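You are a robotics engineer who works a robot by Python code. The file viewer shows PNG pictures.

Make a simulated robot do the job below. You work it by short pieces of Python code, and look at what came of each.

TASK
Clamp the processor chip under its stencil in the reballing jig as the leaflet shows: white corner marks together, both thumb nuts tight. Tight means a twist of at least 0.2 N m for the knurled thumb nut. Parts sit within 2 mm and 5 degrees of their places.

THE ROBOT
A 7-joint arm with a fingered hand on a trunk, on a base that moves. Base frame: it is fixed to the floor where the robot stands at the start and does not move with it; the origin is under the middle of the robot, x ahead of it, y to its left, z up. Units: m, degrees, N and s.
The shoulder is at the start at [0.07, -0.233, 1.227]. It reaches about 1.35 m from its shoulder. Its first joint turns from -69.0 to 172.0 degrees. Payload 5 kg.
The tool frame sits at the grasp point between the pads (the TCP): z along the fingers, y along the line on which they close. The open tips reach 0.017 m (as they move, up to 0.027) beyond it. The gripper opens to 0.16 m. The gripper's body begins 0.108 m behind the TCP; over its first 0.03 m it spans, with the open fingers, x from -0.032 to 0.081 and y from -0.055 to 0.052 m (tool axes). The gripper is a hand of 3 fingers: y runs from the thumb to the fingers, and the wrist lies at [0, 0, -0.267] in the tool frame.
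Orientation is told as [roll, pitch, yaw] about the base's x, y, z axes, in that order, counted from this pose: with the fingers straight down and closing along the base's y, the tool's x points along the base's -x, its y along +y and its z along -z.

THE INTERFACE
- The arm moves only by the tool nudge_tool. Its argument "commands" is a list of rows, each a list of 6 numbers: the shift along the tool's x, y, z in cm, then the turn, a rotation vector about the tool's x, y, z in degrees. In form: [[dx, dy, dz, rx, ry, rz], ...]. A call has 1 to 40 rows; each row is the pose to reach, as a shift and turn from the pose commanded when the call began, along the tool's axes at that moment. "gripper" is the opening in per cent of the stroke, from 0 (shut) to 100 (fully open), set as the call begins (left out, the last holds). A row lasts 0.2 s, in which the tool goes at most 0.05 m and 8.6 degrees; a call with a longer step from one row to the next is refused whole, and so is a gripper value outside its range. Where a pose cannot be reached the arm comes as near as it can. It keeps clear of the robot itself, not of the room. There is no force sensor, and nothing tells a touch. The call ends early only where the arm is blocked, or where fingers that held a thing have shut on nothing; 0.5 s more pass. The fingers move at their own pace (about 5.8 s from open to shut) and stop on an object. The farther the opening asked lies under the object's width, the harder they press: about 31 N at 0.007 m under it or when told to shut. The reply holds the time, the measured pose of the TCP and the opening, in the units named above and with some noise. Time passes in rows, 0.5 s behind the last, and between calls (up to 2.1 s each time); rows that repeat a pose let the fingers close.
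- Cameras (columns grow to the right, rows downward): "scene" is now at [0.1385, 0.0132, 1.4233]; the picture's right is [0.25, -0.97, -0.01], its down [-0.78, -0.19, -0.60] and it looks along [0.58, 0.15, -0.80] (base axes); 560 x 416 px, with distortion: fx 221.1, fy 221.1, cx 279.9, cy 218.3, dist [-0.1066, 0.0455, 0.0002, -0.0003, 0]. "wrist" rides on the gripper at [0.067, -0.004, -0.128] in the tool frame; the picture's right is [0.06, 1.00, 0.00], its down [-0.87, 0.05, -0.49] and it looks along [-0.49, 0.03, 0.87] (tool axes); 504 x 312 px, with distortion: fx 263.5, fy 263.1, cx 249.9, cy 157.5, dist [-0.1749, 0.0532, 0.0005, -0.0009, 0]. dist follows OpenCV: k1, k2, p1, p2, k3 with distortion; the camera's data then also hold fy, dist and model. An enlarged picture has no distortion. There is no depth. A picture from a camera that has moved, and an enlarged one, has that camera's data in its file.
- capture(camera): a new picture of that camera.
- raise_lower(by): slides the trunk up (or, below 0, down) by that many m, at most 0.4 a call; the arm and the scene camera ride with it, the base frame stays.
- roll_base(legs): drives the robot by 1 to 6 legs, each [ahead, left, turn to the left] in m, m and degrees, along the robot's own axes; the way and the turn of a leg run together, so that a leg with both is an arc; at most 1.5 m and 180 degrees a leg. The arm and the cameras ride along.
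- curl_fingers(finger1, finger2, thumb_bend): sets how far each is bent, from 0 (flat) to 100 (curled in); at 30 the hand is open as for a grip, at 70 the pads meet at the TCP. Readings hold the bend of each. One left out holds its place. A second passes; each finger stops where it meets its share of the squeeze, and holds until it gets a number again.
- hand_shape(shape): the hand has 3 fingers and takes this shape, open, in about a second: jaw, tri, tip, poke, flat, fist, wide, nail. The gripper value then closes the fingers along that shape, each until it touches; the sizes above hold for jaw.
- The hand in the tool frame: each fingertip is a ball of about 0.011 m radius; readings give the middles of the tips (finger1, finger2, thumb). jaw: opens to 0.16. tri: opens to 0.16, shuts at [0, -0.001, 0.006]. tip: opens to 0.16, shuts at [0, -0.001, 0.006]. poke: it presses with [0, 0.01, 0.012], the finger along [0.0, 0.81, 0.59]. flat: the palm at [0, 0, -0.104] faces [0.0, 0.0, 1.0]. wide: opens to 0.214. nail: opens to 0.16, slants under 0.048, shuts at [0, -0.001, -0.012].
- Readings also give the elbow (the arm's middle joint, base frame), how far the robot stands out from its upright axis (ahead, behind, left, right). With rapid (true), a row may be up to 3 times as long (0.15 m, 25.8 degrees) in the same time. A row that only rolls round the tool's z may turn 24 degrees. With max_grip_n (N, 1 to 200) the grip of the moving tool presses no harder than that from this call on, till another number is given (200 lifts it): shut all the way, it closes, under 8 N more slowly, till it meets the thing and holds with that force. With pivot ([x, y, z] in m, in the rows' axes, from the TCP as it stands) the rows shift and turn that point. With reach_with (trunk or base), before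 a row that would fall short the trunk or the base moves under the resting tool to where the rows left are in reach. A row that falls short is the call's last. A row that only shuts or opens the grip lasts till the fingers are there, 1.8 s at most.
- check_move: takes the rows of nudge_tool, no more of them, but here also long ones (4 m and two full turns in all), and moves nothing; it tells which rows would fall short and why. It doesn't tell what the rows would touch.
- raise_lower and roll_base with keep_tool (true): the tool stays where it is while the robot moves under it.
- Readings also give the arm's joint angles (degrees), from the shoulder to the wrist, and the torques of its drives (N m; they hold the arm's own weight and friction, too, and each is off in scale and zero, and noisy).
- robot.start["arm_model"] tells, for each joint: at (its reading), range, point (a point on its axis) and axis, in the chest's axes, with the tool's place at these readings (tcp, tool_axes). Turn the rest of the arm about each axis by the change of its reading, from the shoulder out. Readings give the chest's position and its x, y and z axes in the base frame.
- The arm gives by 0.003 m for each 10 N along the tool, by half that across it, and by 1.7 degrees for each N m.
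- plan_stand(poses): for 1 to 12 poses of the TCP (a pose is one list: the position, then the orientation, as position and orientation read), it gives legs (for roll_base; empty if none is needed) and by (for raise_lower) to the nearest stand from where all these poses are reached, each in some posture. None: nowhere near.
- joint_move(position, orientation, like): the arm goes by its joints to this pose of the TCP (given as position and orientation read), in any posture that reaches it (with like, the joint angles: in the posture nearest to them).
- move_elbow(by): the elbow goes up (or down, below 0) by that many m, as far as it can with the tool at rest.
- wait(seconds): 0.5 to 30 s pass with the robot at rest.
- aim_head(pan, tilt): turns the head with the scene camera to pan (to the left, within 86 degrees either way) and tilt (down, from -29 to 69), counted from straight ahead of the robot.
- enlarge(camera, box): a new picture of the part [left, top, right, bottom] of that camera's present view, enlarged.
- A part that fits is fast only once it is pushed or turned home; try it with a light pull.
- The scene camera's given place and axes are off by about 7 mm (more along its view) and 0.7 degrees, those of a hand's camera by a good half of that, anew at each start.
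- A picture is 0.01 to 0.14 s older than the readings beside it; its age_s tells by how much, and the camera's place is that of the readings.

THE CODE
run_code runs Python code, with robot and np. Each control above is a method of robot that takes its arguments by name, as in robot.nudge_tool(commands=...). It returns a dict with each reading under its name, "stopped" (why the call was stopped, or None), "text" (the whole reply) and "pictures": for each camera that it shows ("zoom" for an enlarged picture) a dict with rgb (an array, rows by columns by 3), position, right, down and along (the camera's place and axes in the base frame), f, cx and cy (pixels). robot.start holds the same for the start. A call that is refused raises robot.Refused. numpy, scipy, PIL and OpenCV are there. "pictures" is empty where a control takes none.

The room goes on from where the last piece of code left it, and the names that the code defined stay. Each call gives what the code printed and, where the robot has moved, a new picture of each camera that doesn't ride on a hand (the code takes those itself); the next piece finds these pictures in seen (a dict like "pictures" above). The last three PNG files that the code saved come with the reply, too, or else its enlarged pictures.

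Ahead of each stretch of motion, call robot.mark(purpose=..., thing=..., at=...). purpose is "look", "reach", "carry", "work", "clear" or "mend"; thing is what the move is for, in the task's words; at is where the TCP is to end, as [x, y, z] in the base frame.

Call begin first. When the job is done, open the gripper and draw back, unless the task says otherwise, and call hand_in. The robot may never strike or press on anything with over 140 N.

Request:
begin()

```text
The code runs in /workdir/runs/start0.
time: 0.0
position: [0.3624, 0.4218, 1.1587]
orientation: [0.2, 0.2, -0.1]
opening: 0.1601
shape: jaw
bend: [30.0, 30.0, 30.0]
fingertips: [[0.0147, 0.0901, 0.0068], [-0.0145, 0.0897, 0.0074], [-0.0007, -0.0922, 0.0053]]
joint angles: [125.6, -22.1, -78.9, 94.1, -83.8, 32.0, 121.2]
joint torques: [32.43, 25.06, 13.47, -11.53, -0.4, -0.06, -0.17]
elbow: [0.4767, 0.0148, 1.5249]
trunk travel left (down, up): [-0.617, 0.323]
robot x, y, heading: [0.0026, 0.0013, -0.1]
stands out: [0.591, 0.28, 0.524, 0.329]
chest position: [0.0108, -0.0057, 1.2272]
chest axes: [[1.0, 0.0, -0.0082], [0.0, 1.0, 0.0044], [0.0082, -0.0044, 1.0]]
head pan, tilt: [14.2, 52.9]
at 0 s; pictures: scene
```

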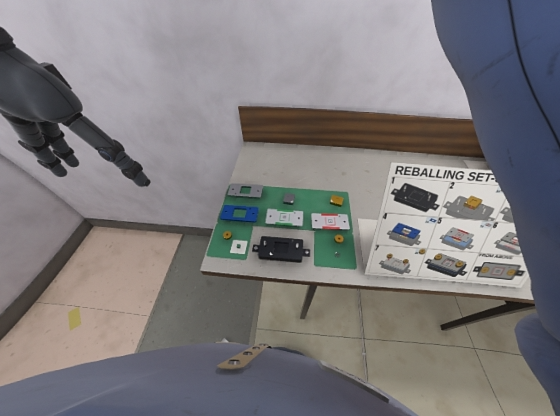

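```python
from PIL import Image
import cv2, json
def save(p,name,scale=1):
    im=Image.fromarray(p['rgb'] if isinstance(p,dict) else p)
    if scale!=1: im=im.resize((int(im.width*scale),int(im.height*scale)),Image.LANCZOS)
    im.save(name)
print({k:v for k,v in robot.start.items() if k not in('pictures',)})
r=robot.enlarge(camera='scene',box=[200,165,365,285]); print(r['text']); z1=r['pictures']['zoom']; print({k:(v if k!='rgb' else v.shape) for k,v in z1.items()}); save(z1,'a.png')
r=robot.enlarge(camera='scene',box=[360,155,540,295]); z2=r['pictures']['zoom']; save(z2,'b.png')
```

```text
{'stopped': None, 'text': 'time: 0.0\nposition: [0.3624, 0.4218, 1.1587]\norientation: [0.2, 0.2, -0.1]\nopening: 0.1601\nshape: jaw\nbend: [30.0, 30.0, 30.0]\nfingertips: [[0.0147, 0.0901, 0.0068], [-0.0145, 0.0897, 0.0074], [-0.0007, -0.0922, 0.0053]]\njoint angles: [125.6, -22.1, -78.9, 94.1, -83.8, 32.0, 121.2]\njoint torques: [32.43, 25.06, 13.47, -11.53, -0.4, -0.06, -0.17]\nelbow: [0.4767, 0.0148, 1.5249]\ntrunk travel left (down, up): [-0.617, 0.323]\nrobot x, y, heading: [0.0026, 0.0013, -0.1]\nstands out: [0.591, 0.28, 0.524, 0.329]\nchest position: [0.0108, -0.0057, 1.2272]\nchest axes: [[1.0, 0.0, -0.0082], [0.0, 1.0, 0.0044], [0.0082, -0.0044, 1.0]]\nhead pan, tilt: [14.2, 52.9]', 'time': 0.0, 'position': [0.3624, 0.4218, 1.1587], 'orientation': [0.2, 0.2, -0.1], 'opening': 0.1601, 'shape': 'jaw', 'bend': [30.0, 30.0, 30.0], 'fingertips': [[0.0147, 0.0901, 0.0068], [-0.0145, 0.0897, 0.0074], [-0.0007, -0.0922, 0.0053]], 'joint angles': [125.6, -22.1, -78.9, 94.1, -83.8, 32.0, 121.2], 'joint torques': [32.43, 25.06, 13.47, -11.53, -0.4, -0.06, -0.17], 'elbow': [0.4767, 0.0148, 1.5249], 'trunk travel left (down, up)': [-0.617, 0.323], 'robot x, y, heading': [0.0026, 0.0013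, -0.1], 'stands out': [0.591, 0.28, 0.524, 0.329], 'chest position': [0.0108, -0.0057, 1.2272], 'chest axes': [[1.0, 0.0, -0.0082], [0.0, 1.0, 0.0044], [0.0082, -0.0044, 1.0]], 'head pan, tilt': [14.2, 52.9], 'arm_model': {'at': [125.57, -22.15, -78.92, 94.14, -83.82, 31.96, 121.23], 'range': [[-66.0, 170.0], [-23.0, 147.0], [-147.0, 147.0], [2.0, 144.0], [-84.0, 84.0], [-115.0, 115.0], [-172.0, 172.0]], 'point': [[0.0599, -0.1399, 0.0009], [0.0599, -0.2278, 0.0013], [0.1861, -0.1639, 0.0928], [0.465, 0.0194, 0.3039], [0.2947, 0.409, 0.2795], [0.3386, 0.4342, 0.2], [0.3395, 0.4338, 0.145]], 'axis': [[0.0, -1.0, 0.0044], [0.5883, -0.0036, -0.8086], [0.749, 0.3793, 0.5432], [-0.5188, -0.1743, 0.837], [0.7173, 0.4439, 0.537], [-0.5183, 0.8551, -0.0146], [0.0154, -0.0077, -0.9999]], 'slides': [False, False, False, False, False, False, False], 'tcp': [0.3427, 0.4322, -0.0667], 'tool_axes': [[-0.9999, 0.0001, -0.0154], [0.0002, 1.0, -0.0077], [0.0154, -0.0077, -0.9999]]}}
3.31 times; it has an f, cx and cy of its own
{'position': array([0.1385, 0.0132, 1.4233]), 'right': array([ 0.2461, -0.9692, -0.0063]), 'down': array([-0.7776, -0.1936, -0.5982]), 'along': array([ 0.5785,  0.1521, -0.8013]), 'f': 732.9, 'cx': 270.7, 'cy': 183.8, 'age_s': 0.029, 'rgb': (414, 560, 3)}
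at 0 s; pictures: a.png, b.png
```

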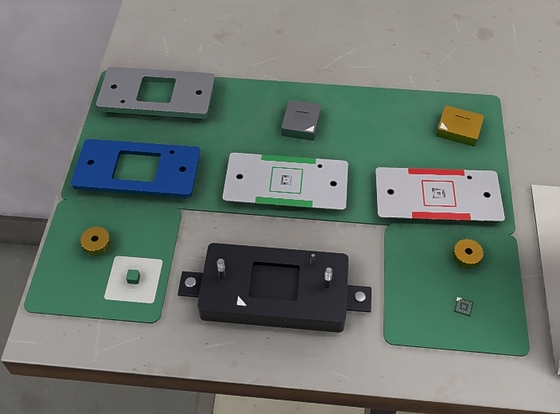

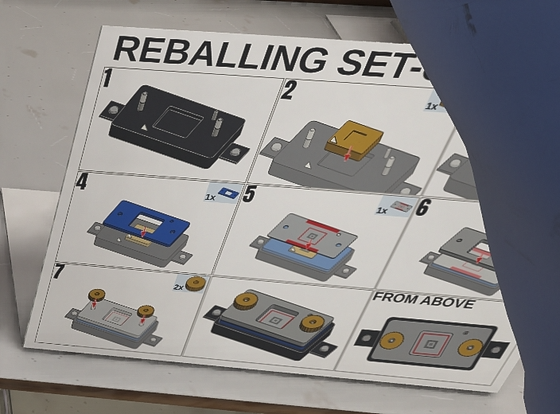

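```python
def zoom(cam,box,name=None,scale=1):
    r=robot.enlarge(camera=cam,box=box); p=r['pictures']['zoom']
    if name: save(p,name,scale)
    return p
a=zoom('scene',[385,170,478,240],'a.png',2)
b=zoom('scene',[435,180,528,250],'b.png',2)
c=zoom('scene',[440,220,533,290],'c.png',2)
```

```text
at 0 s; pictures: a.png, b.png, c.png
```

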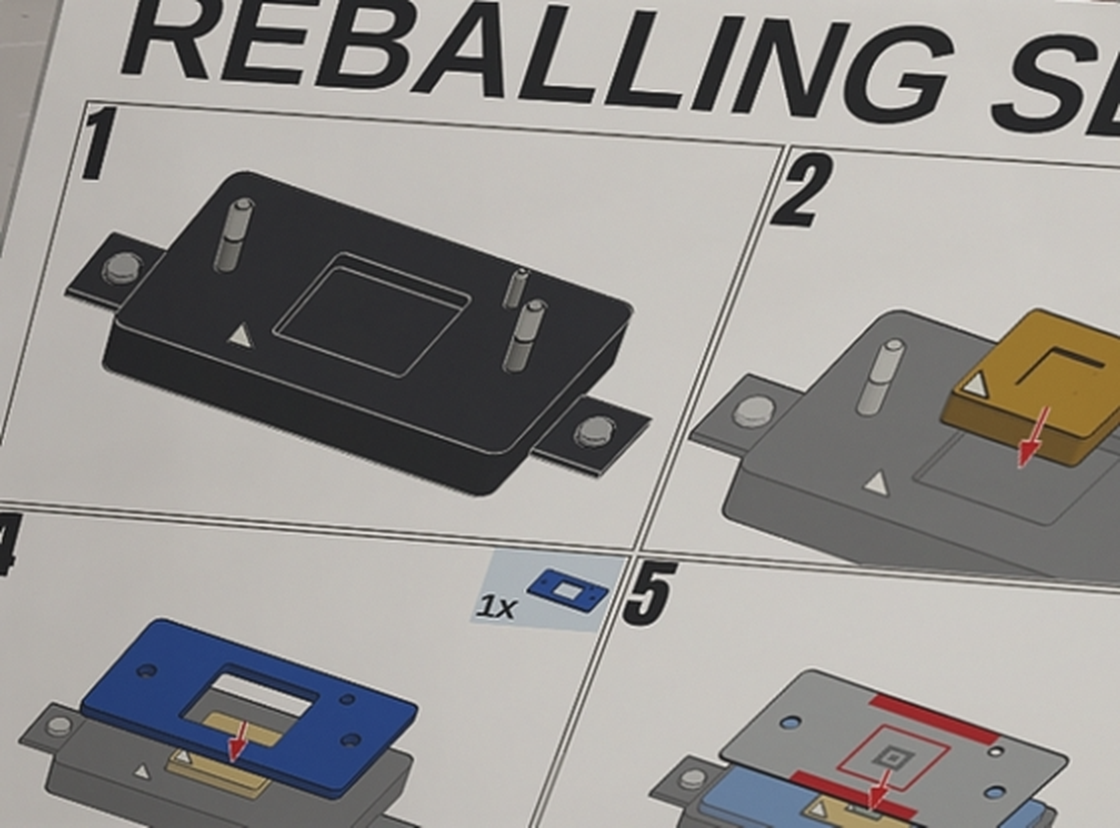

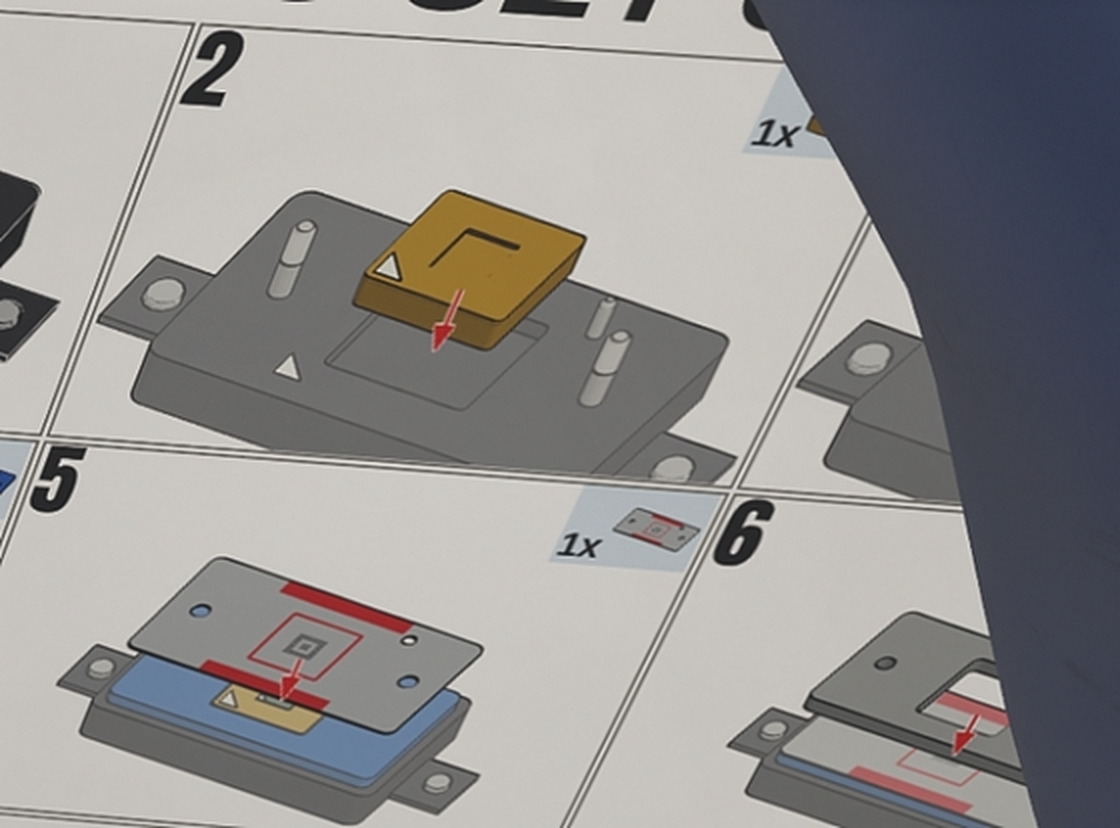

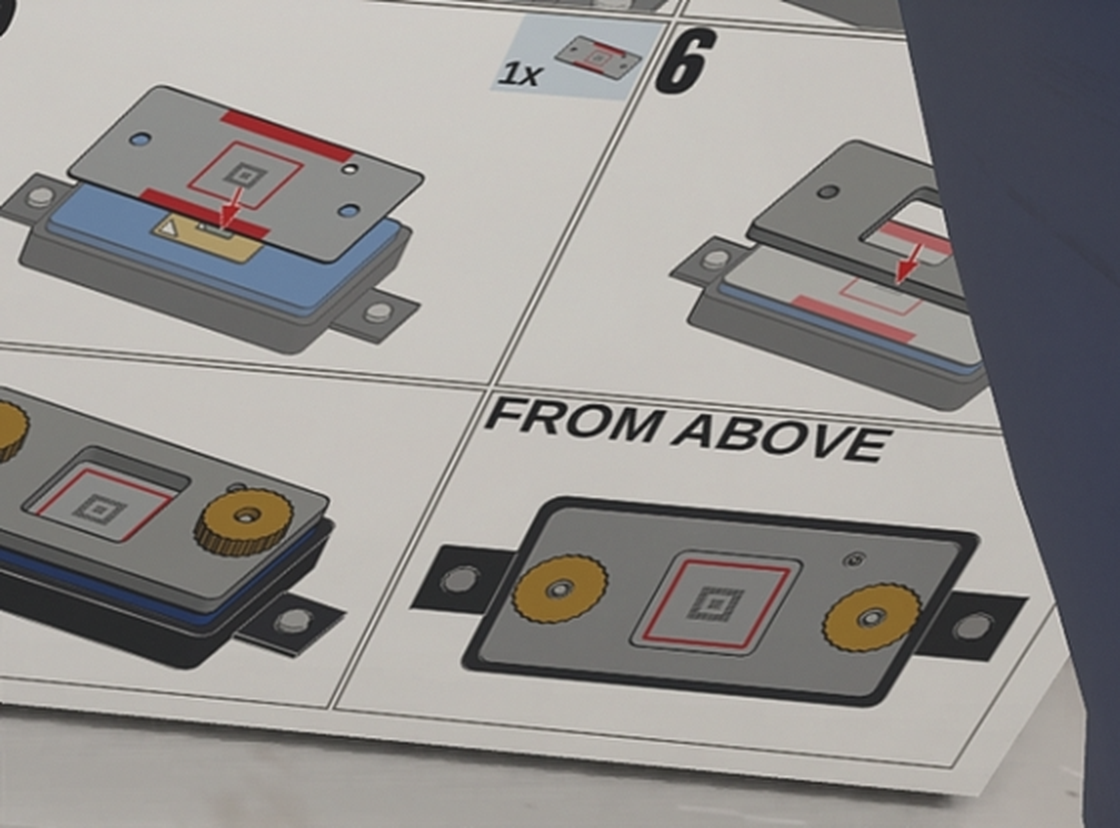

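```python
za=zoom('scene',[205,175,298,245],'a.png',2)
zb=zoom('scene',[270,175,363,245],'b.png',2)
zc=zoom('scene',[215,210,308,280],'c.png',2)
```

```text
at 0 s; pictures: a.png, b.png, c.png
```

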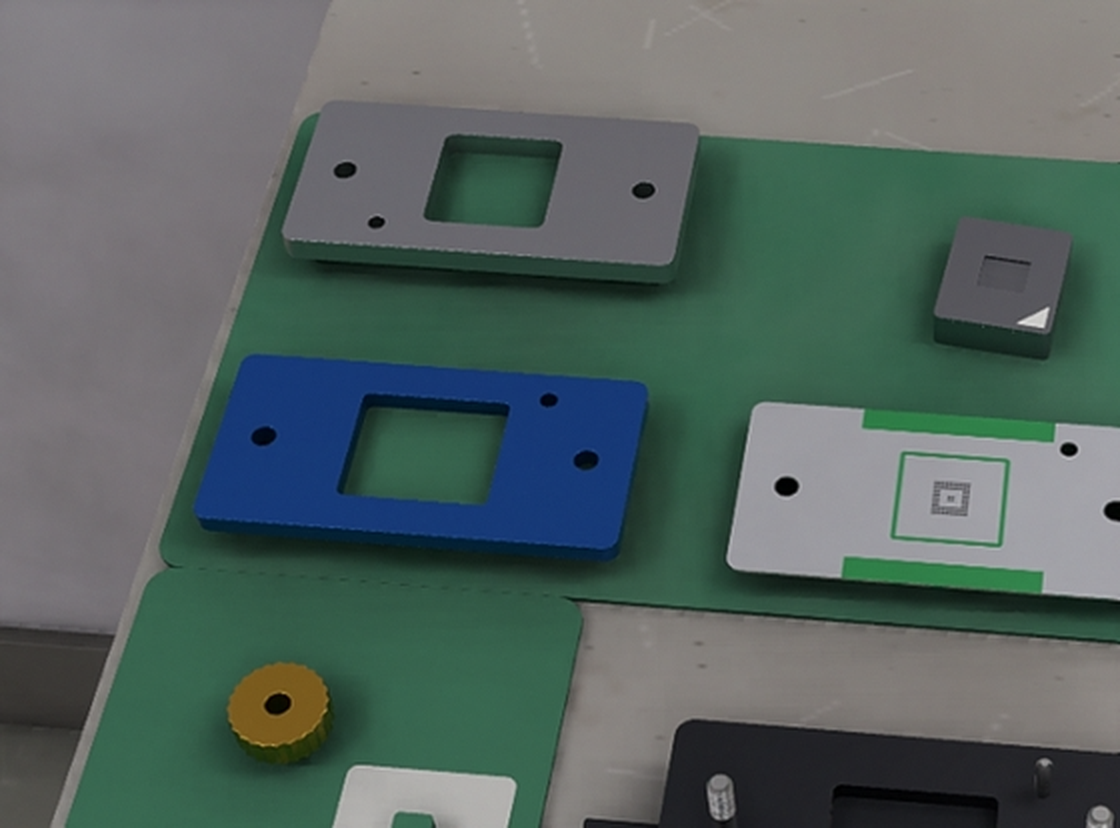

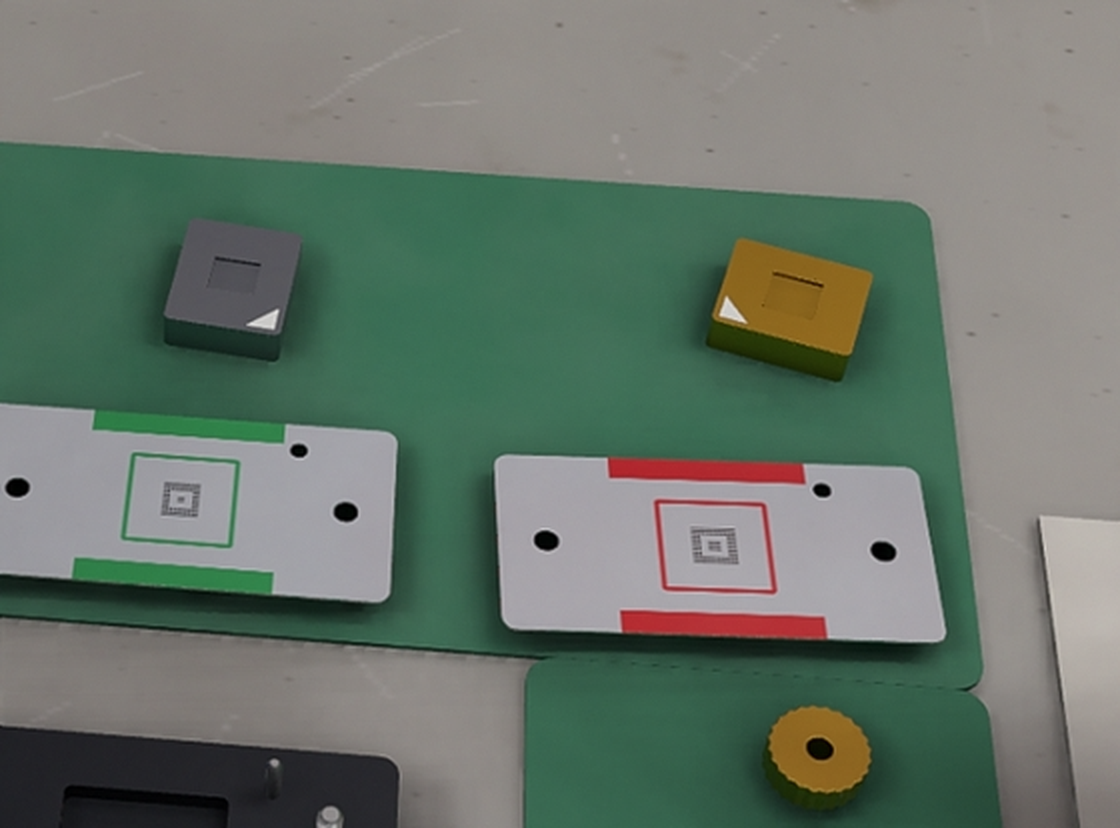

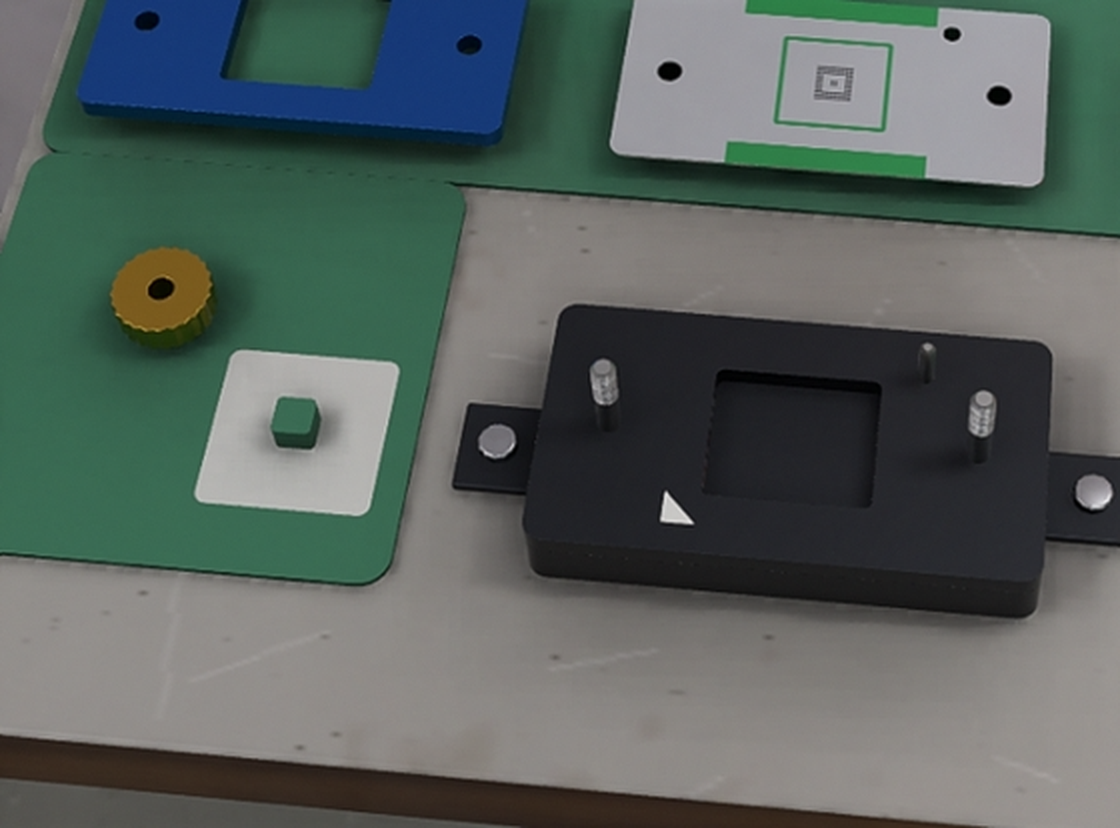

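```python
zd=zoom('scene',[280,215,373,285],'a.png',2)
ze=zoom('scene',[322,242,352,264],'b.png',2)
zf=zoom('scene',[362,215,455,285],'c.png',2)
for z in (za,zb,zc,zd,ze): print(z['f'],z['cx'],z['cy'],z['along'],z['rgb'].shape)
```

```text
1287.9 448.3 256.1 [ 0.5785  0.1521 -0.8013] (414, 560, 3)
1283.1 63.2 256.2 [ 0.5785  0.1521 -0.8013] (414, 560, 3)
1286.3 389.4 48.5 [ 0.5785  0.1521 -0.8013] (414, 560, 3)
1271.9 4.4 19.5 [ 0.5785  0.1521 -0.8013] (414, 560, 3)
3134.6 -539.1 -290.9 [ 0.5785  0.1521 -0.8013] (414, 560, 3)
at 0 s; pictures: a.png, b.png, c.png
```

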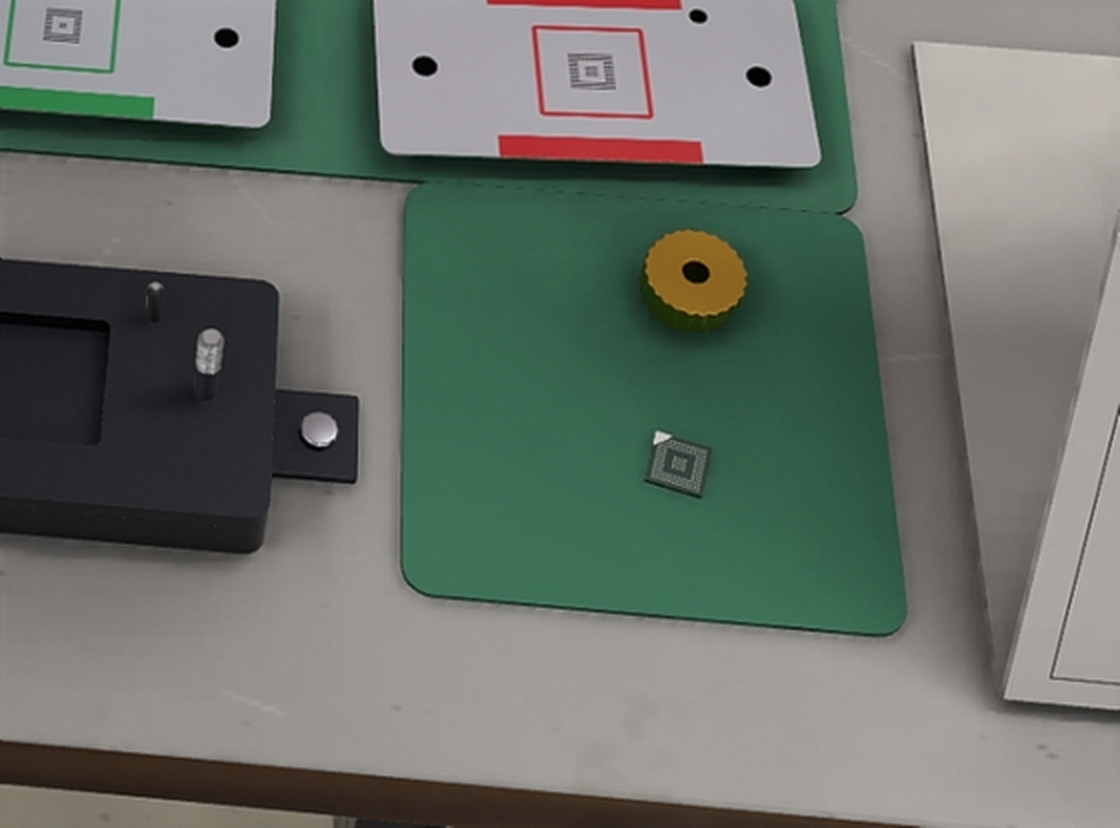

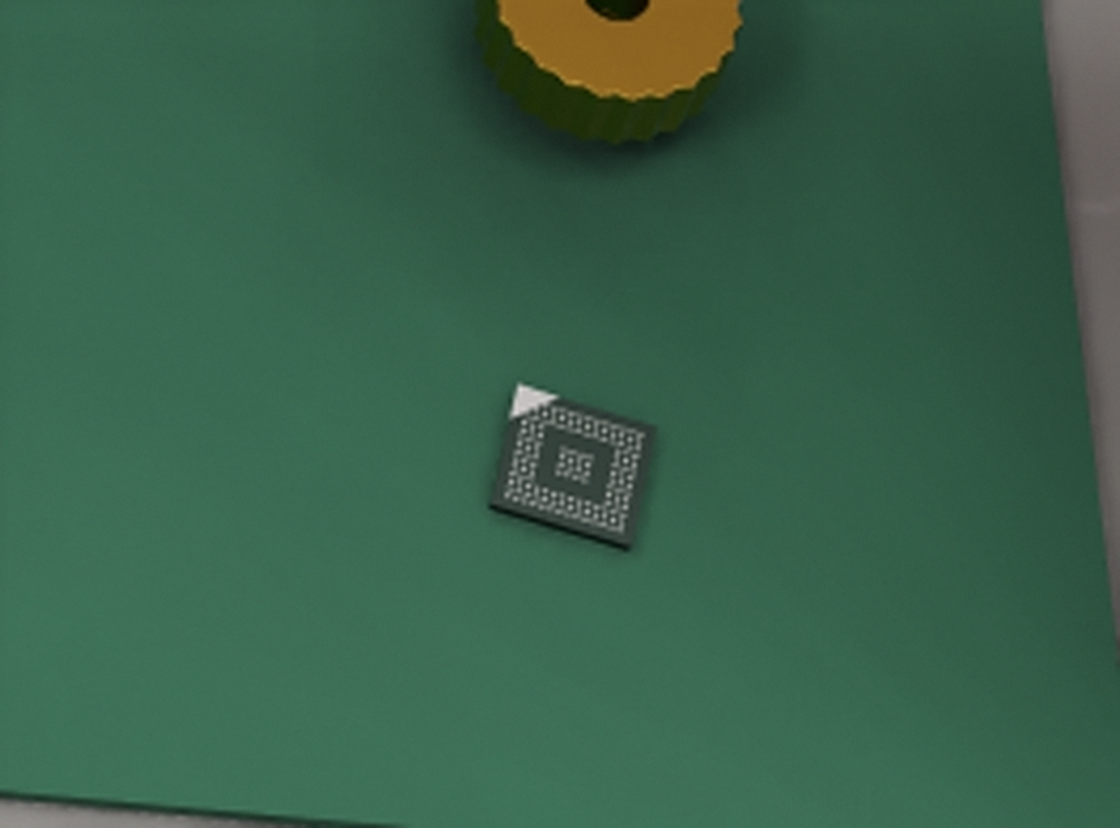

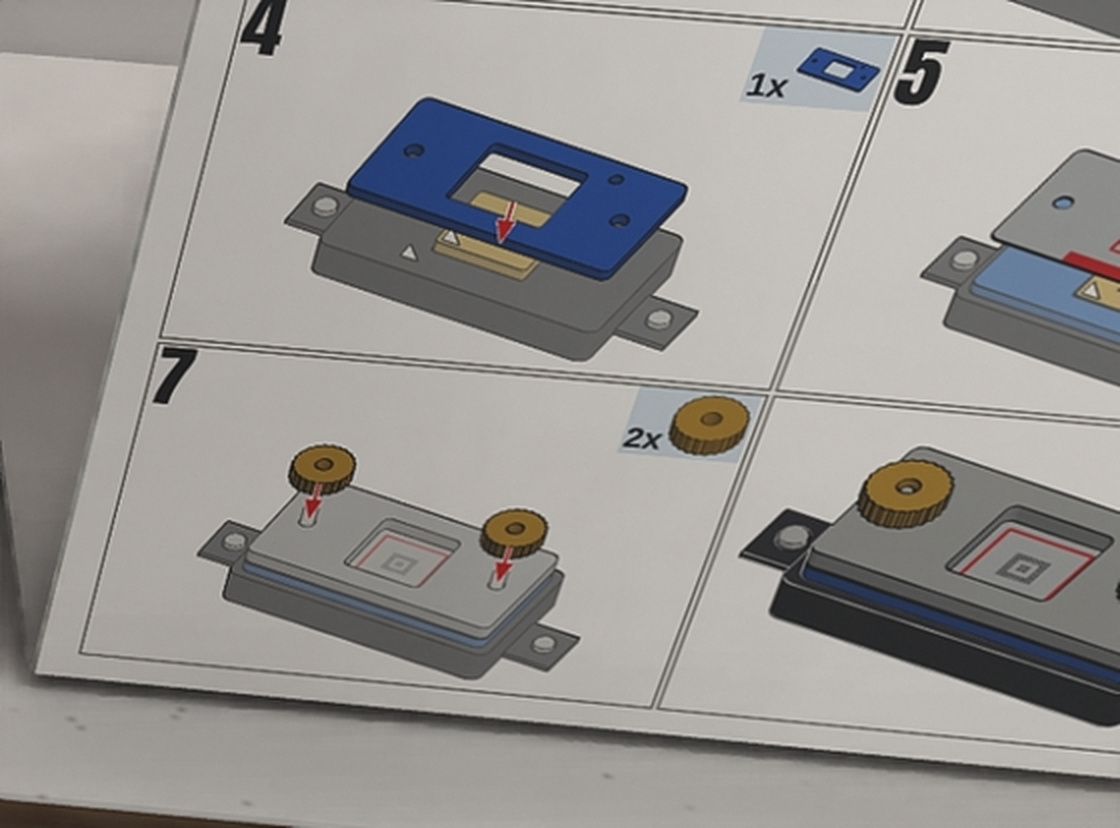

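```python
r=robot.capture(camera='wrist'); w0=r['pictures']['wrist']; print(r['text']); print({k:(v if k!='rgb' else v.shape) for k,v in w0.items()}); save(w0,'a.png',2)
r=robot.capture(camera='scene'); s0=r['pictures']['scene']; save(s0,'b.png',2)
```

```text
taken
{'position': array([0.2946, 0.4179, 1.2851]), 'right': array([-6.240e-02,  9.981e-01,  2.000e-04]), 'down': array([0.8699, 0.0542, 0.4903]), 'along': array([ 0.4894,  0.0308, -0.8715]), 'f': 263.5, 'cx': 249.9, 'cy': 157.5, 'fy': 263.1, 'dist': array([-0.1749,  0.0532,  0.0005, -0.0009,  0.    ]), 'model': 'radial', 'age_s': 0.037, 'rgb': (312, 504, 3)}
at 0 s; pictures: a.png, b.png
```

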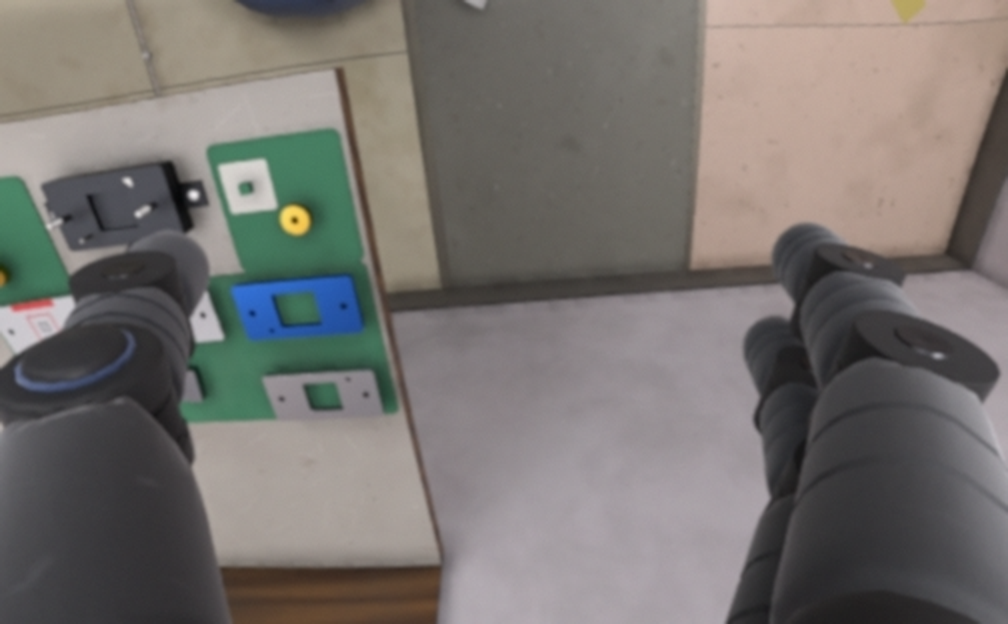

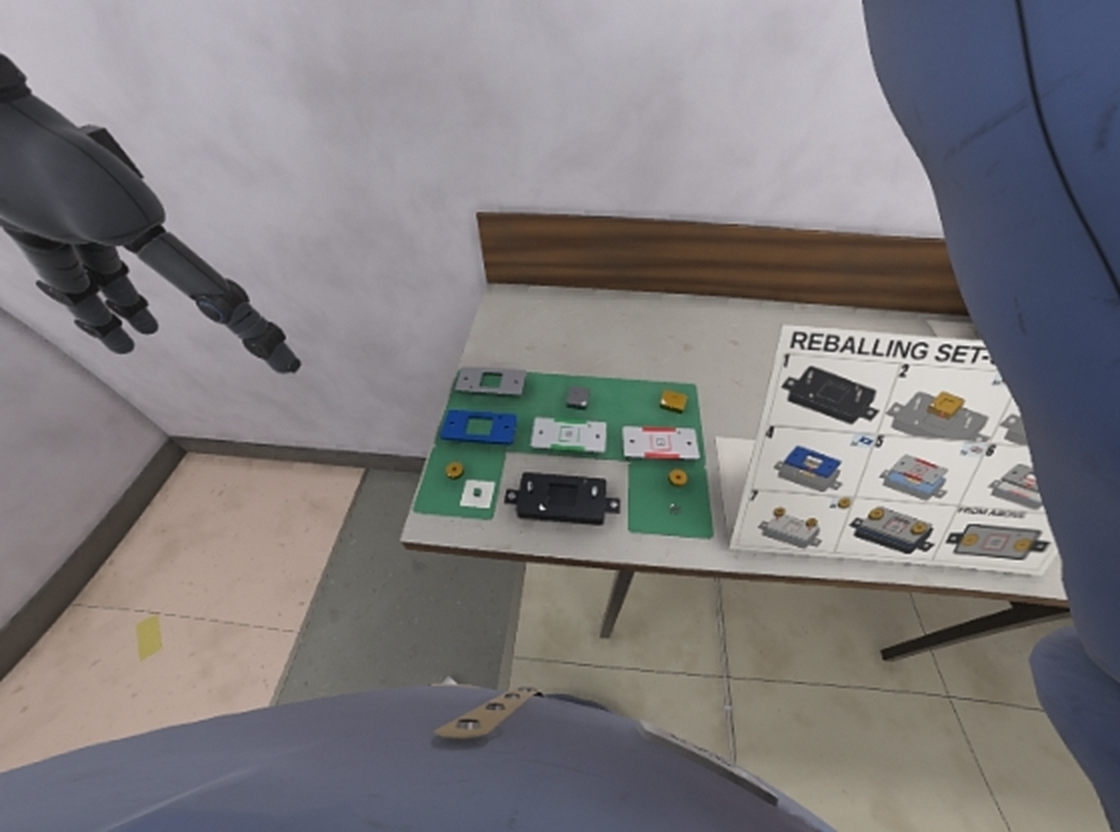

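```python
wa=zoom('wrist',[10,60,130,135],'a.png',2)
wb=zoom('wrist',[95,55,215,130],'b.png',2)
wc=zoom('wrist',[95,130,225,215],'c.png',2)
for z in (wa,wb,wc): print({k:(v if k!='rgb' else v.shape) for k,v in z.items()})
```

```text
{'position': array([0.2946, 0.4179, 1.2851]), 'right': array([-6.240e-02,  9.981e-01,  2.000e-04]), 'down': array([0.8699, 0.0542, 0.4903]), 'along': array([ 0.4894,  0.0308, -0.8715]), 'f': 869.4, 'cx': 914.6, 'cy': 381.6, 'age_s': 0.037, 'rgb': (313, 504, 3)}
{'position': array([0.2946, 0.4179, 1.2851]), 'right': array([-6.240e-02,  9.981e-01,  2.000e-04]), 'down': array([0.8699, 0.0542, 0.4903]), 'along': array([ 0.4894,  0.0308, -0.8715]), 'f': 975.2, 'cx': 629.6, 'cy': 415.1, 'age_s': 0.037, 'rgb': (313, 504, 3)}
{'position': array([0.2946, 0.4179, 1.2851]), 'right': array([-6.240e-02,  9.981e-01,  2.000e-04]), 'down': array([0.8699, 0.0542, 0.4903]), 'along': array([ 0.4894,  0.0308, -0.8715]), 'f': 904.3, 'cx': 579.4, 'cy': 100.9, 'age_s': 0.037, 'rgb': (313, 504, 3)}
at 0 s; pictures: a.png, b.png, c.png
```

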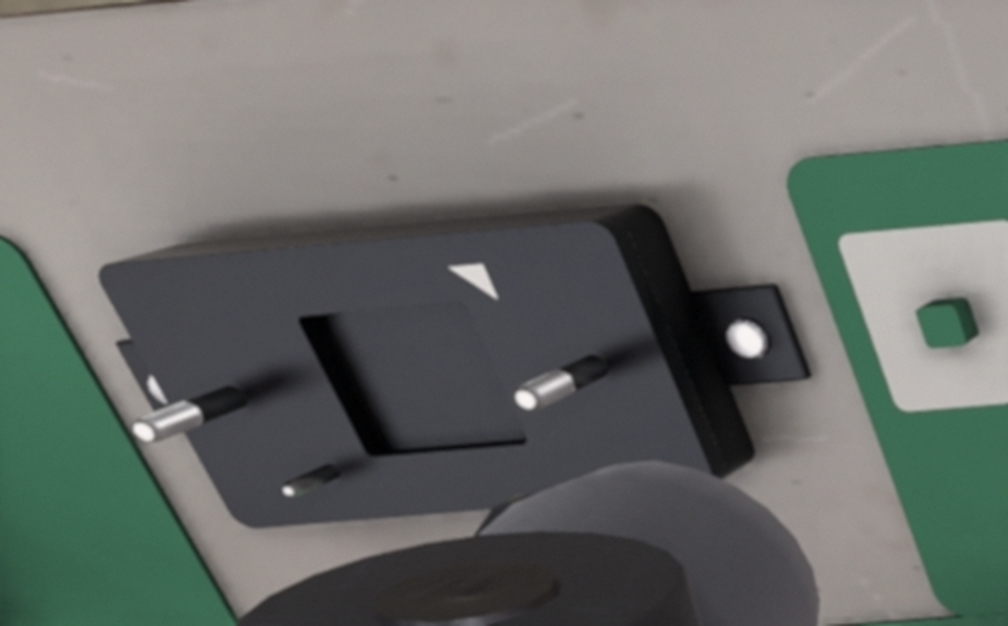

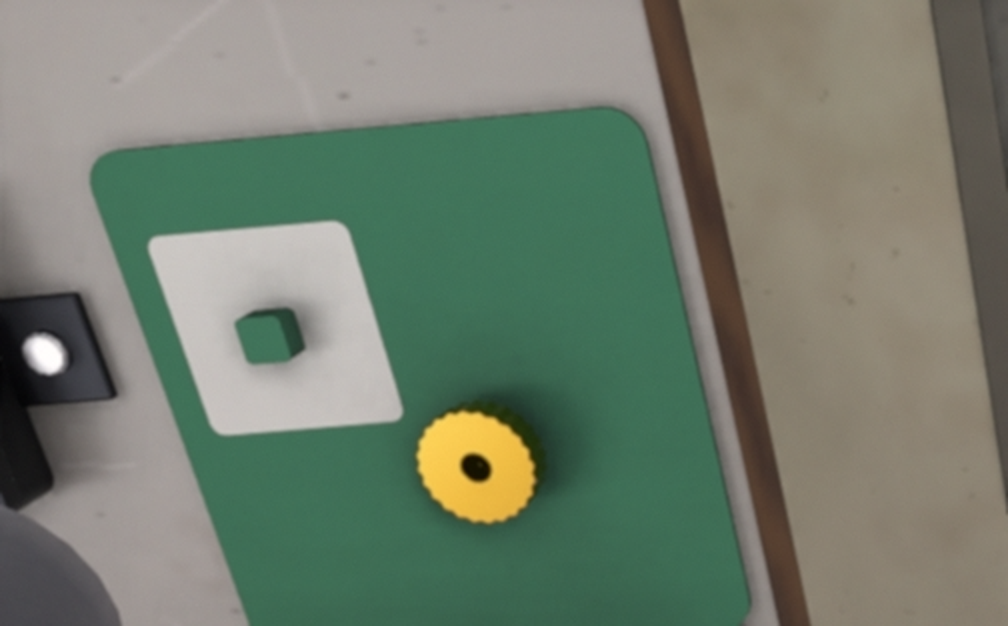

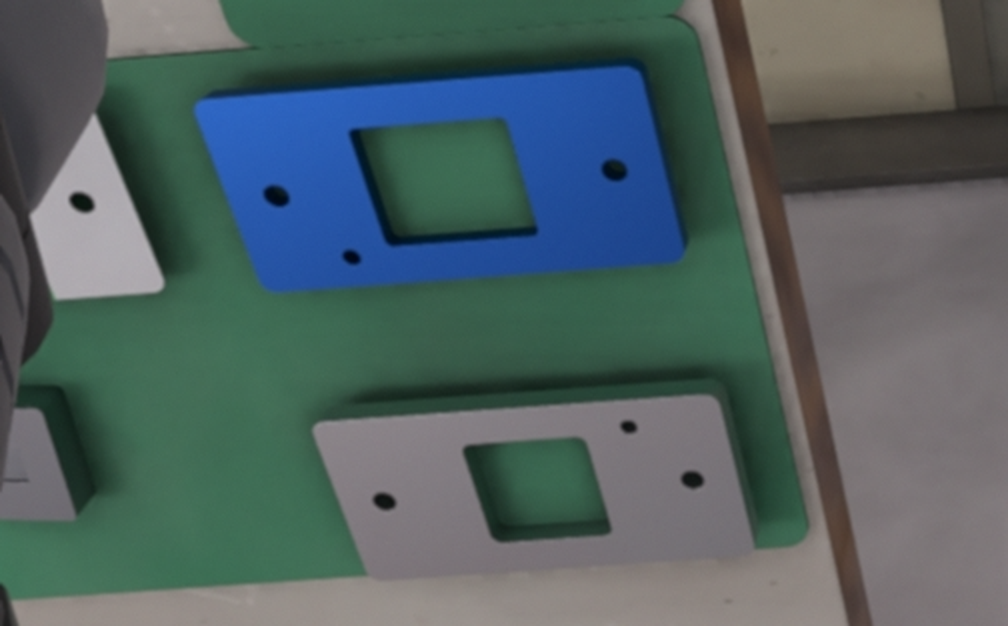

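```python
from scipy.spatial.transform import Rotation as Rot
from scipy.optimize import least_squares
np.set_printoptions(precision=4,suppress=True,linewidth=160)
def camR(p):
    M=np.array([p['right'],p['down'],p['along']]).T
    U,_,Vt=np.linalg.svd(M); return U@Vt
def nrm(p,uv,s=2):
    u=(uv[0]+.5)/s-.5; v=(uv[1]+.5)/s-.5
    if 'dist' in p:
        K=np.array([[p['f'],0,p['cx']],[0,p['fy'],p['cy']],[0,0,1]])
        q=cv2.undistortPointsIter(np.array([[[u,v]]],float),K,np.array(p['dist']),None,None,(3,100,1e-9))[0,0]
        return np.array([q[0],q[1],1])
    return np.array([(u-p['cx'])/p['f'],(v-p['cy'])/p['f'],1])
def ray(p,uv,s=2):
    d=camR(p)@nrm(p,uv,s); return np.array(p['position']),d/np.linalg.norm(d)
def tri(rays):
    A=np.zeros((3,3));b=np.zeros(3)
    for o,d in rays:
        M=np.eye(3)-np.outer(d,d);A+=M;b+=M@o
    X=np.linalg.solve(A,b)
    return X,[round(1000*np.linalg.norm(np.cross(X-o,d)),2) for o,d in rays]
def onz(p,uv,z,s=2):
    o,d=ray(p,uv,s); return o+d*(z-o[2])/d[2]
pairs={'studL':((zc,(603,367)),(wa,(525,398))),'studR':((zc,(984,398)),(wa,(144,431))),'pin':((zc,(928,346)),(wa,(289,490))),
'boltL':((zc,(497,440)),(wa,(745,340))),'tri_c':((zc,(660,523)),(wa,(484,263))),'tri_r':((zc,(694,525)),(wa,(447,266))),'tri_t':((zc,(665,491)),(wa,(498,300))),
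'nutL':((zc,(161,288)),(wb,(476,467))),'post':((zc,(296,411)),(wb,(263,339))),'spot':((zc,(143,593)),(wb,(343,96))),'spot2':((zc,(325,636)),(wb,(115,80))),'spot3':((zc,(768,637)),(wa,(393,177))),
'blueL':((za,(263,436)),(wc,(614,170))),'blueR':((za,(586,460)),(wc,(276,195))),'blueP':((za,(549,400)),(wc,(351,257))),
'greyL':((za,(345,170)),(wc,(692,480))),'greyR':((za,(643,190)),(wc,(384,501))),'greyP':((za,(376,222)),(wc,(628,427))),'grnL':((za,(787,486)),(wc,(82,202)))}
P0={}
for k,v in pairs.items():
    X,e=tri([ray(*q) for q in v]);P0[k]=X;print(k,X,e)
for a_,b_ in(('studL','studR'),('blueL','blueR'),('greyL','greyR')): print(np.linalg.norm(P0[a_]-P0[b_]))
```

```text
studL [0.4309 0.1326 0.9023] [np.float64(2.35), np.float64(2.35)]
studR [0.4441 0.0442 0.9027] [np.float64(2.26), np.float64(2.26)]
pin [0.4617 0.0609 0.8908] [np.float64(2.15), np.float64(2.15)]
boltL [0.4267 0.1612 0.8626] [np.float64(2.63), np.float64(2.63)]
tri_c [0.408  0.1133 0.8759] [np.float64(2.56), np.float64(2.56)]
tri_r [0.409  0.1052 0.8768] [np.float64(2.55), np.float64(2.55)]
tri_t [0.4163 0.1143 0.8765] [np.float64(2.65), np.float64(2.65)]
nutL [0.4432 0.2555 0.8716] [np.float64(2.54), np.float64(2.54)]
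post [0.4197 0.2112 0.8663] [np.float64(1.9), np.float64(1.9)]
spot [0.3695 0.2326 0.8561] [np.float64(2.78), np.float64(2.78)]
spot2 [0.3694 0.1861 0.8562] [np.float64(2.61), np.float64(2.61)]
spot3 [0.3944 0.0836 0.8567] [np.float64(2.38), np.float64(2.38)]
blueL [0.5217 0.2921 0.8739] [np.float64(2.58), np.float64(2.58)]
blueR [0.535  0.2038 0.8738] [np.float64(2.33), np.float64(2.33)]
blueP [0.5526 0.2203 0.8739] [np.float64(2.45), np.float64(2.45)]
greyL [0.619  0.3064 0.8769] [np.float64(2.46), np.float64(2.46)]
greyR [0.6322 0.2184 0.8769] [np.float64(2.3), np.float64(2.3)]
greyP [0.6016 0.2898 0.8768] [np.float64(2.46), np.float64(2.46)]
grnL [0.5433 0.1497 0.8687] [np.float64(2.33), np.float64(2.33)]
0.08941425260827884
0.08928627692020034
0.08893456445899588
at 0 s; pictures: none, as the robot has not moved
```

```python
am=robot.start['arm_model']
AT=np.array(am['at']);PT=np.array(am['point']);AX=np.array(am['axis']);AX/=np.linalg.norm(AX,axis=1)[:,None];RG=np.array(am['range'])
CH_P=np.array(robot.start['chest position']);CH_R=np.array(robot.start['chest axes']).T
R0=np.diag([-1.,1,-1])
def ori2R(o): return Rot.from_euler('xyz',o,degrees=True).as_matrix()@R0
def R2ori(R): return Rot.from_matrix(R@R0).as_euler('xyz',degrees=True)
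def fk(q,chp=None,chr_=None,full=False):
    chp=CH_P if chp is None else chp; chr_=CH_R if chr_ is None else chr_
    R=np.eye(3);t=np.zeros(3);pts=[];axs=[]
    for i in range(7):
        pts.append(R@PT[i]+t);axs.append(R@AX[i])
        Ri=Rot.from_rotvec(AX[i]*np.radians(q[i]-AT[i])).as_matrix()
        t=t+R@(PT[i]-Ri@PT[i]);R=R@Ri
    p=chp+chr_@(R@np.array(am['tcp'])+t);Rt=chr_@R@np.array(am['tool_axes']).T
    if full: return p,Rt,chp+np.array(pts)@chr_.T,np.array(axs)@chr_.T
    return p,Rt
p,R,pts,axs=fk(AT,full=True);print(p,R2ori(R),pts,axs)
for nm,z,uvs,zz in (('gold',zb,[(738,237),(875,271),(850,357),(706,321)],0.872),('goldbot',zb,[(843,381),(705,347)],0.858),('red',zb,[(546,540),(883,551),(822,490),(493,454),(919,466),(947,642),(502,630)],0.8687),('nutR',zd,[(695,272),(643,272),(747,272)],0.8716),('chip',ze,[(519,384),(657,426),(630,543),(489,502)],0.859),
  ('pocket',zc,[(716,369),(882,381),(873,509),(702,494)],0.8765),('jig',zc,[(560,303),(1054,341),(1043,583),(521,539)],0.8765),('blue',za,[(243,353),(650,381),(620,549),(193,517)],0.8739),('grey',za,[(322,100),(701,123),(676,266),(281,238)],0.8769),('leaf',s0,[(731,548),(1045,575),(716,438)],0.856),('table',s0,[(403,541),(488,285),(940,316)],0.856)):
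    print(nm,[onz(z,uv,zz) for uv in uvs])
```

```text
[0.353  0.4268 1.1596] [-0.1891 -0.4125 -0.008 ] [[ 0.0707 -0.1456  1.227 ]
 [ 0.0707 -0.2335  1.227 ]
 [ 0.1977 -0.17    1.3178]
 [ 0.4783  0.0124  1.5274]
 [ 0.3078  0.4021  1.5061]
 [ 0.351   0.4276  1.4263]
 [ 0.3515  0.4275  1.3713]] [[ 0.     -1.      0.    ]
 [ 0.5817 -0.     -0.8135]
 [ 0.7535  0.3769  0.5387]
 [-0.5119 -0.178   0.8404]
 [ 0.7217  0.4416  0.5331]
 [-0.5184  0.8551 -0.0066]
 [ 0.0072 -0.0033 -1.    ]]
gold [array([ 0.6765, -0.03  ,  0.872 ]), array([ 0.6727, -0.0696,  0.872 ]), array([ 0.6383, -0.0653,  0.872 ]), array([ 0.642 , -0.0247,  0.872 ])]
goldbot [array([ 0.6415, -0.0661,  0.858 ]), array([ 0.6448, -0.0265,  0.858 ])]
red [array([0.5572, 0.0076, 0.8687]), array([ 0.5753, -0.0799,  0.8687]), array([ 0.5919, -0.0624,  0.8687]), array([0.5827, 0.0261, 0.8687]), array([ 0.6066, -0.0873,  0.8687]), array([ 0.5498, -0.0982,  0.8687]), array([0.5256, 0.0143, 0.8687])]
nutR [array([ 0.5076, -0.0684,  0.8716]), array([ 0.5044, -0.0557,  0.8716]), array([ 0.5108, -0.0811,  0.8716])]
chip [array([ 0.4673, -0.0653,  0.859 ]), array([ 0.4659, -0.0792,  0.859 ]), array([ 0.4523, -0.0777,  0.859 ]), array([ 0.4534, -0.0637,  0.859 ])]
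pocket [array([0.4488, 0.1116, 0.8765]), array([0.4553, 0.0712, 0.8765]), array([0.4207, 0.0655, 0.8765]), array([0.4147, 0.1059, 0.8765])]
jig [array([0.4578, 0.1545, 0.8765]), array([0.4768, 0.0325, 0.8765]), array([0.4117, 0.0229, 0.8765]), array([0.393 , 0.1441, 0.8765])]
blue [array([0.545 , 0.3087, 0.8739]), array([0.5627, 0.1951, 0.8739]), array([0.5059, 0.1854, 0.8739]), array([0.4885, 0.2992, 0.8739])]
grey [array([0.6415, 0.3233, 0.8769]), array([0.6596, 0.2095, 0.8769]), array([0.6029, 0.1998, 0.8769]), array([0.5859, 0.3135, 0.8769])]
leaf [array([ 0.4209, -0.1527,  0.856 ]), array([ 0.4811, -0.5737,  0.856 ]), array([ 0.6071, -0.1236,  0.856 ])]
table [array([0.3211, 0.2883, 0.856 ]), array([0.9148, 0.3782, 0.856 ]), array([ 1.0624, -0.5941,  0.856 ])]
at 0 s; pictures: none, as the robot has not moved
```

```python
def ik(p,R,q0,w=1e-3,elb=None,chp=None):
    def f(q):
        a,B,pts,_=fk(q,chp=chp,full=True)
        e=[*(a-p)*100,*Rot.from_matrix(B@R.T).as_rotvec()*20,*(np.radians(q-q0)*w)]
        if elb is not None: e.append((pts[3][2]-elb)*3)
        return e
    s=least_squares(f,np.clip(q0,RG[:,0]+.1,RG[:,1]-.1),bounds=(RG[:,0],RG[:,1]));return s.x,s.cost
spots={'gold':[0.657,-0.047,0.87],'jig':[0.437,0.088,0.88],'chip':[0.46,-0.071,0.87],'blue':[0.528,0.248,0.875],'grey':[0.625,0.262,0.878],'nutL':[0.443,0.255,0.87]}
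for k,v in spots.items():
    for elb in (1.55,1.45,1.3,1.15):
        q,c=ik(np.array(v),ori2R([0,0,50]),np.array([90,30,-80,100,-60,40,20.]),elb=elb)
        print(k,elb,q.round(0),round(c,4),fk(q,full=True)[2][3])
def rel(p0,Rc,p,R):
    return [*(Rc.T@(np.array(p)-p0)*100),*Rot.from_matrix(Rc.T@R).as_rotvec(degrees=True)]
p0=np.array(robot.start['position']);Rc=ori2R(robot.start['orientation'])
for yaw in (-81.5,98.5,-8):
    r=robot.check_move(commands=[rel(p0,Rc,[0.657,-0.047,0.98],ori2R([0,0,yaw])),rel(p0,Rc,spots['gold'],ori2R([0,0,yaw])),rel(p0,Rc,spots['jig'],ori2R([0,0,yaw]))]);print(r)
```

```text
gold 1.55 [ 128.   10. -144.  117.  -35.   17.   47.] 0.0 [ 0.5257 -0.3074  1.55  ]
gold 1.45 [ 117.   21. -126.  116.  -57.   12.   41.] 0.0 [ 0.559  -0.4028  1.45  ]
gold 1.3 [  99.   28. -101.  114.  -80.    4.   36.] 0.0 [ 0.5804 -0.4609  1.3   ]
gold 1.15 [ 96.  28. -97. 114. -84.   3.  36.] 0.0681 [ 0.5818 -0.4649  1.2728]
jig 1.55 [ 127.   -1. -124.  134.  -42.    7.   76.] 0.0 [ 0.5299 -0.1928  1.55  ]
jig 1.45 [ 115.    6. -112.  133.  -60.    6.   74.] 0.0 [ 0.5871 -0.2528  1.45  ]
jig 1.3 [ 98.  10. -95. 132. -82.   3.  73.] 0.0 [ 0.626  -0.2896  1.3   ]
jig 1.15 [ 96.  10. -94. 132. -84.   3.  73.] 0.0798 [ 0.6278 -0.2914  1.2829]
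chip 1.55 [ 129.   14. -136.  141.  -41.    2.   62.] 0.0 [ 0.5173 -0.3477  1.55  ]
chip 1.45 [ 117.   23. -121.  141.  -59.    1.   61.] 0.0 [ 0.5507 -0.425   1.45  ]
chip 1.3 [  99.   29. -100.  141.  -81.    1.   61.] 0.0 [ 0.5735 -0.4757  1.3   ]
chip 1.15 [ 96.  30. -96. 141. -84.   1.  61.] 0.0698 [ 0.5749 -0.4793  1.2743]
blue 1.55 [ 130.  -16. -128.  111.  -33.   21.   74.] 0.0 [ 0.4943 -0.0517  1.55  ]
blue 1.45 [ 115.   -8. -114.  109.  -56.   15.   66.] 0.0 [ 0.5755 -0.1226  1.45  ]
blue 1.3 [ 98.  -3. -97. 107. -81.   5.  60.] 0.0 [ 0.6243 -0.1628  1.3   ]
blue 1.15 [ 95.  -3. -94. 107. -84.   4.  60.] 0.0728 [ 0.6272 -0.1652  1.2769]
grey 1.55 [ 131.  -20. -138.  100.  -23.   29.   71.] 0.0 [ 0.4779 -0.0175  1.55  ]
grey 1.45 [ 116.   -9. -119.   98.  -54.   21.   57.] 0.0 [ 0.5734 -0.1136  1.45  ]
grey 1.3 [ 98.  -4. -98.  94. -81.   7.  48.] 0.0 [ 0.6241 -0.1608  1.3   ]
grey 1.15 [ 96.  -3. -95.  94. -84.   5.  47.] 0.0748 [ 0.6268 -0.1633  1.2787]
nutL 1.55 [ 130.  -18. -122.  117.  -35.   16.   82.] 0.0 [ 0.486  -0.0334  1.55  ]
nutL 1.45 [ 116.  -11. -110.  116.  -57.   12.   76.] 0.0 [ 0.5678 -0.0923  1.45  ]
nutL 1.3 [ 98.  -7. -96. 115. -80.   4.  71.] 0.0 [ 0.6187 -0.1276  1.3   ]
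nutL 1.15 [ 95.  -7. -94. 114. -84.   3.  71.] 0.0681 [ 0.6221 -0.13    1.2728]
{'stopped': None, 'text': 'would fall short: row 3 (row 3: joint 5, 7 at its end (1 is at the shoulder); short by 0.216 m and 1.0 degrees; another posture of the arm reaches the last pose; with reach_with the robot looks for a place from which the rows are in reach)\nfingertips at the last pose, as now bent (base frame): [[0.523, 0.117, 0.875], [0.528, 0.087, 0.875], [0.346, 0.075, 0.876]]', 'would fall short': 'row 3 (row 3: joint 5, 7 at its end (1 is at the shoulder); short by 0.216 m and 1.0 degrees; another posture of the arm reaches the last pose; with reach_with the robot looks for a place from which the rows are in reach)', 'fingertips at the last pose, as now bent (base frame)': [[0.523, 0.117, 0.875], [0.528, 0.087, 0.875], [0.346, 0.075, 0.876]], 'pictures': {}}
{'stopped': None, 'text': 'every row is in reach\nfingertips at the last pose, as now bent (base frame): [[0.35, 0.06, 0.874], [0.345, 0.09, 0.874], [0.528, 0.102, 0.877]]', 'every row is in reach': '', 'fingertips at the last pose, as now bent (base frame)': [[0.35, 0.06, 0.874], [0.345, 0.09, 0.874], [0.528, 0.102, 0.877]], 'pictures': {}}
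{'stopped': None, 'text': 'every row is in reach\nfingertips at the last pose, as now bent (base frame): [[0.434, 0.18, 0.874], [0.464, 0.176, 0.874], [0.424, -0.003, 0.877]]', 'every row is in reach': '', 'fingertips at the last pose, as now bent (base frame)': [[0.434, 0.18, 0.874], [0.464, 0.176, 0.874], [0.424, -0.003, 0.877]], 'pictures': {}}
at 0 s; pictures: scene
```

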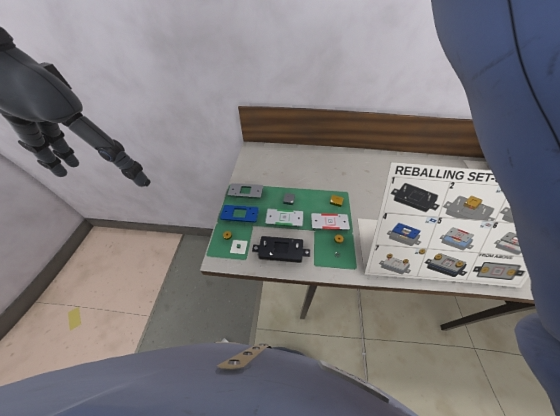

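```python
zl=zoom('scene',[350,150,545,295],'a.png',2)
print(zl['f'],zl['cx'],zl['cy'])
```

```text
590.7 -189.3 194.9
at 0 s; pictures: a.png
```

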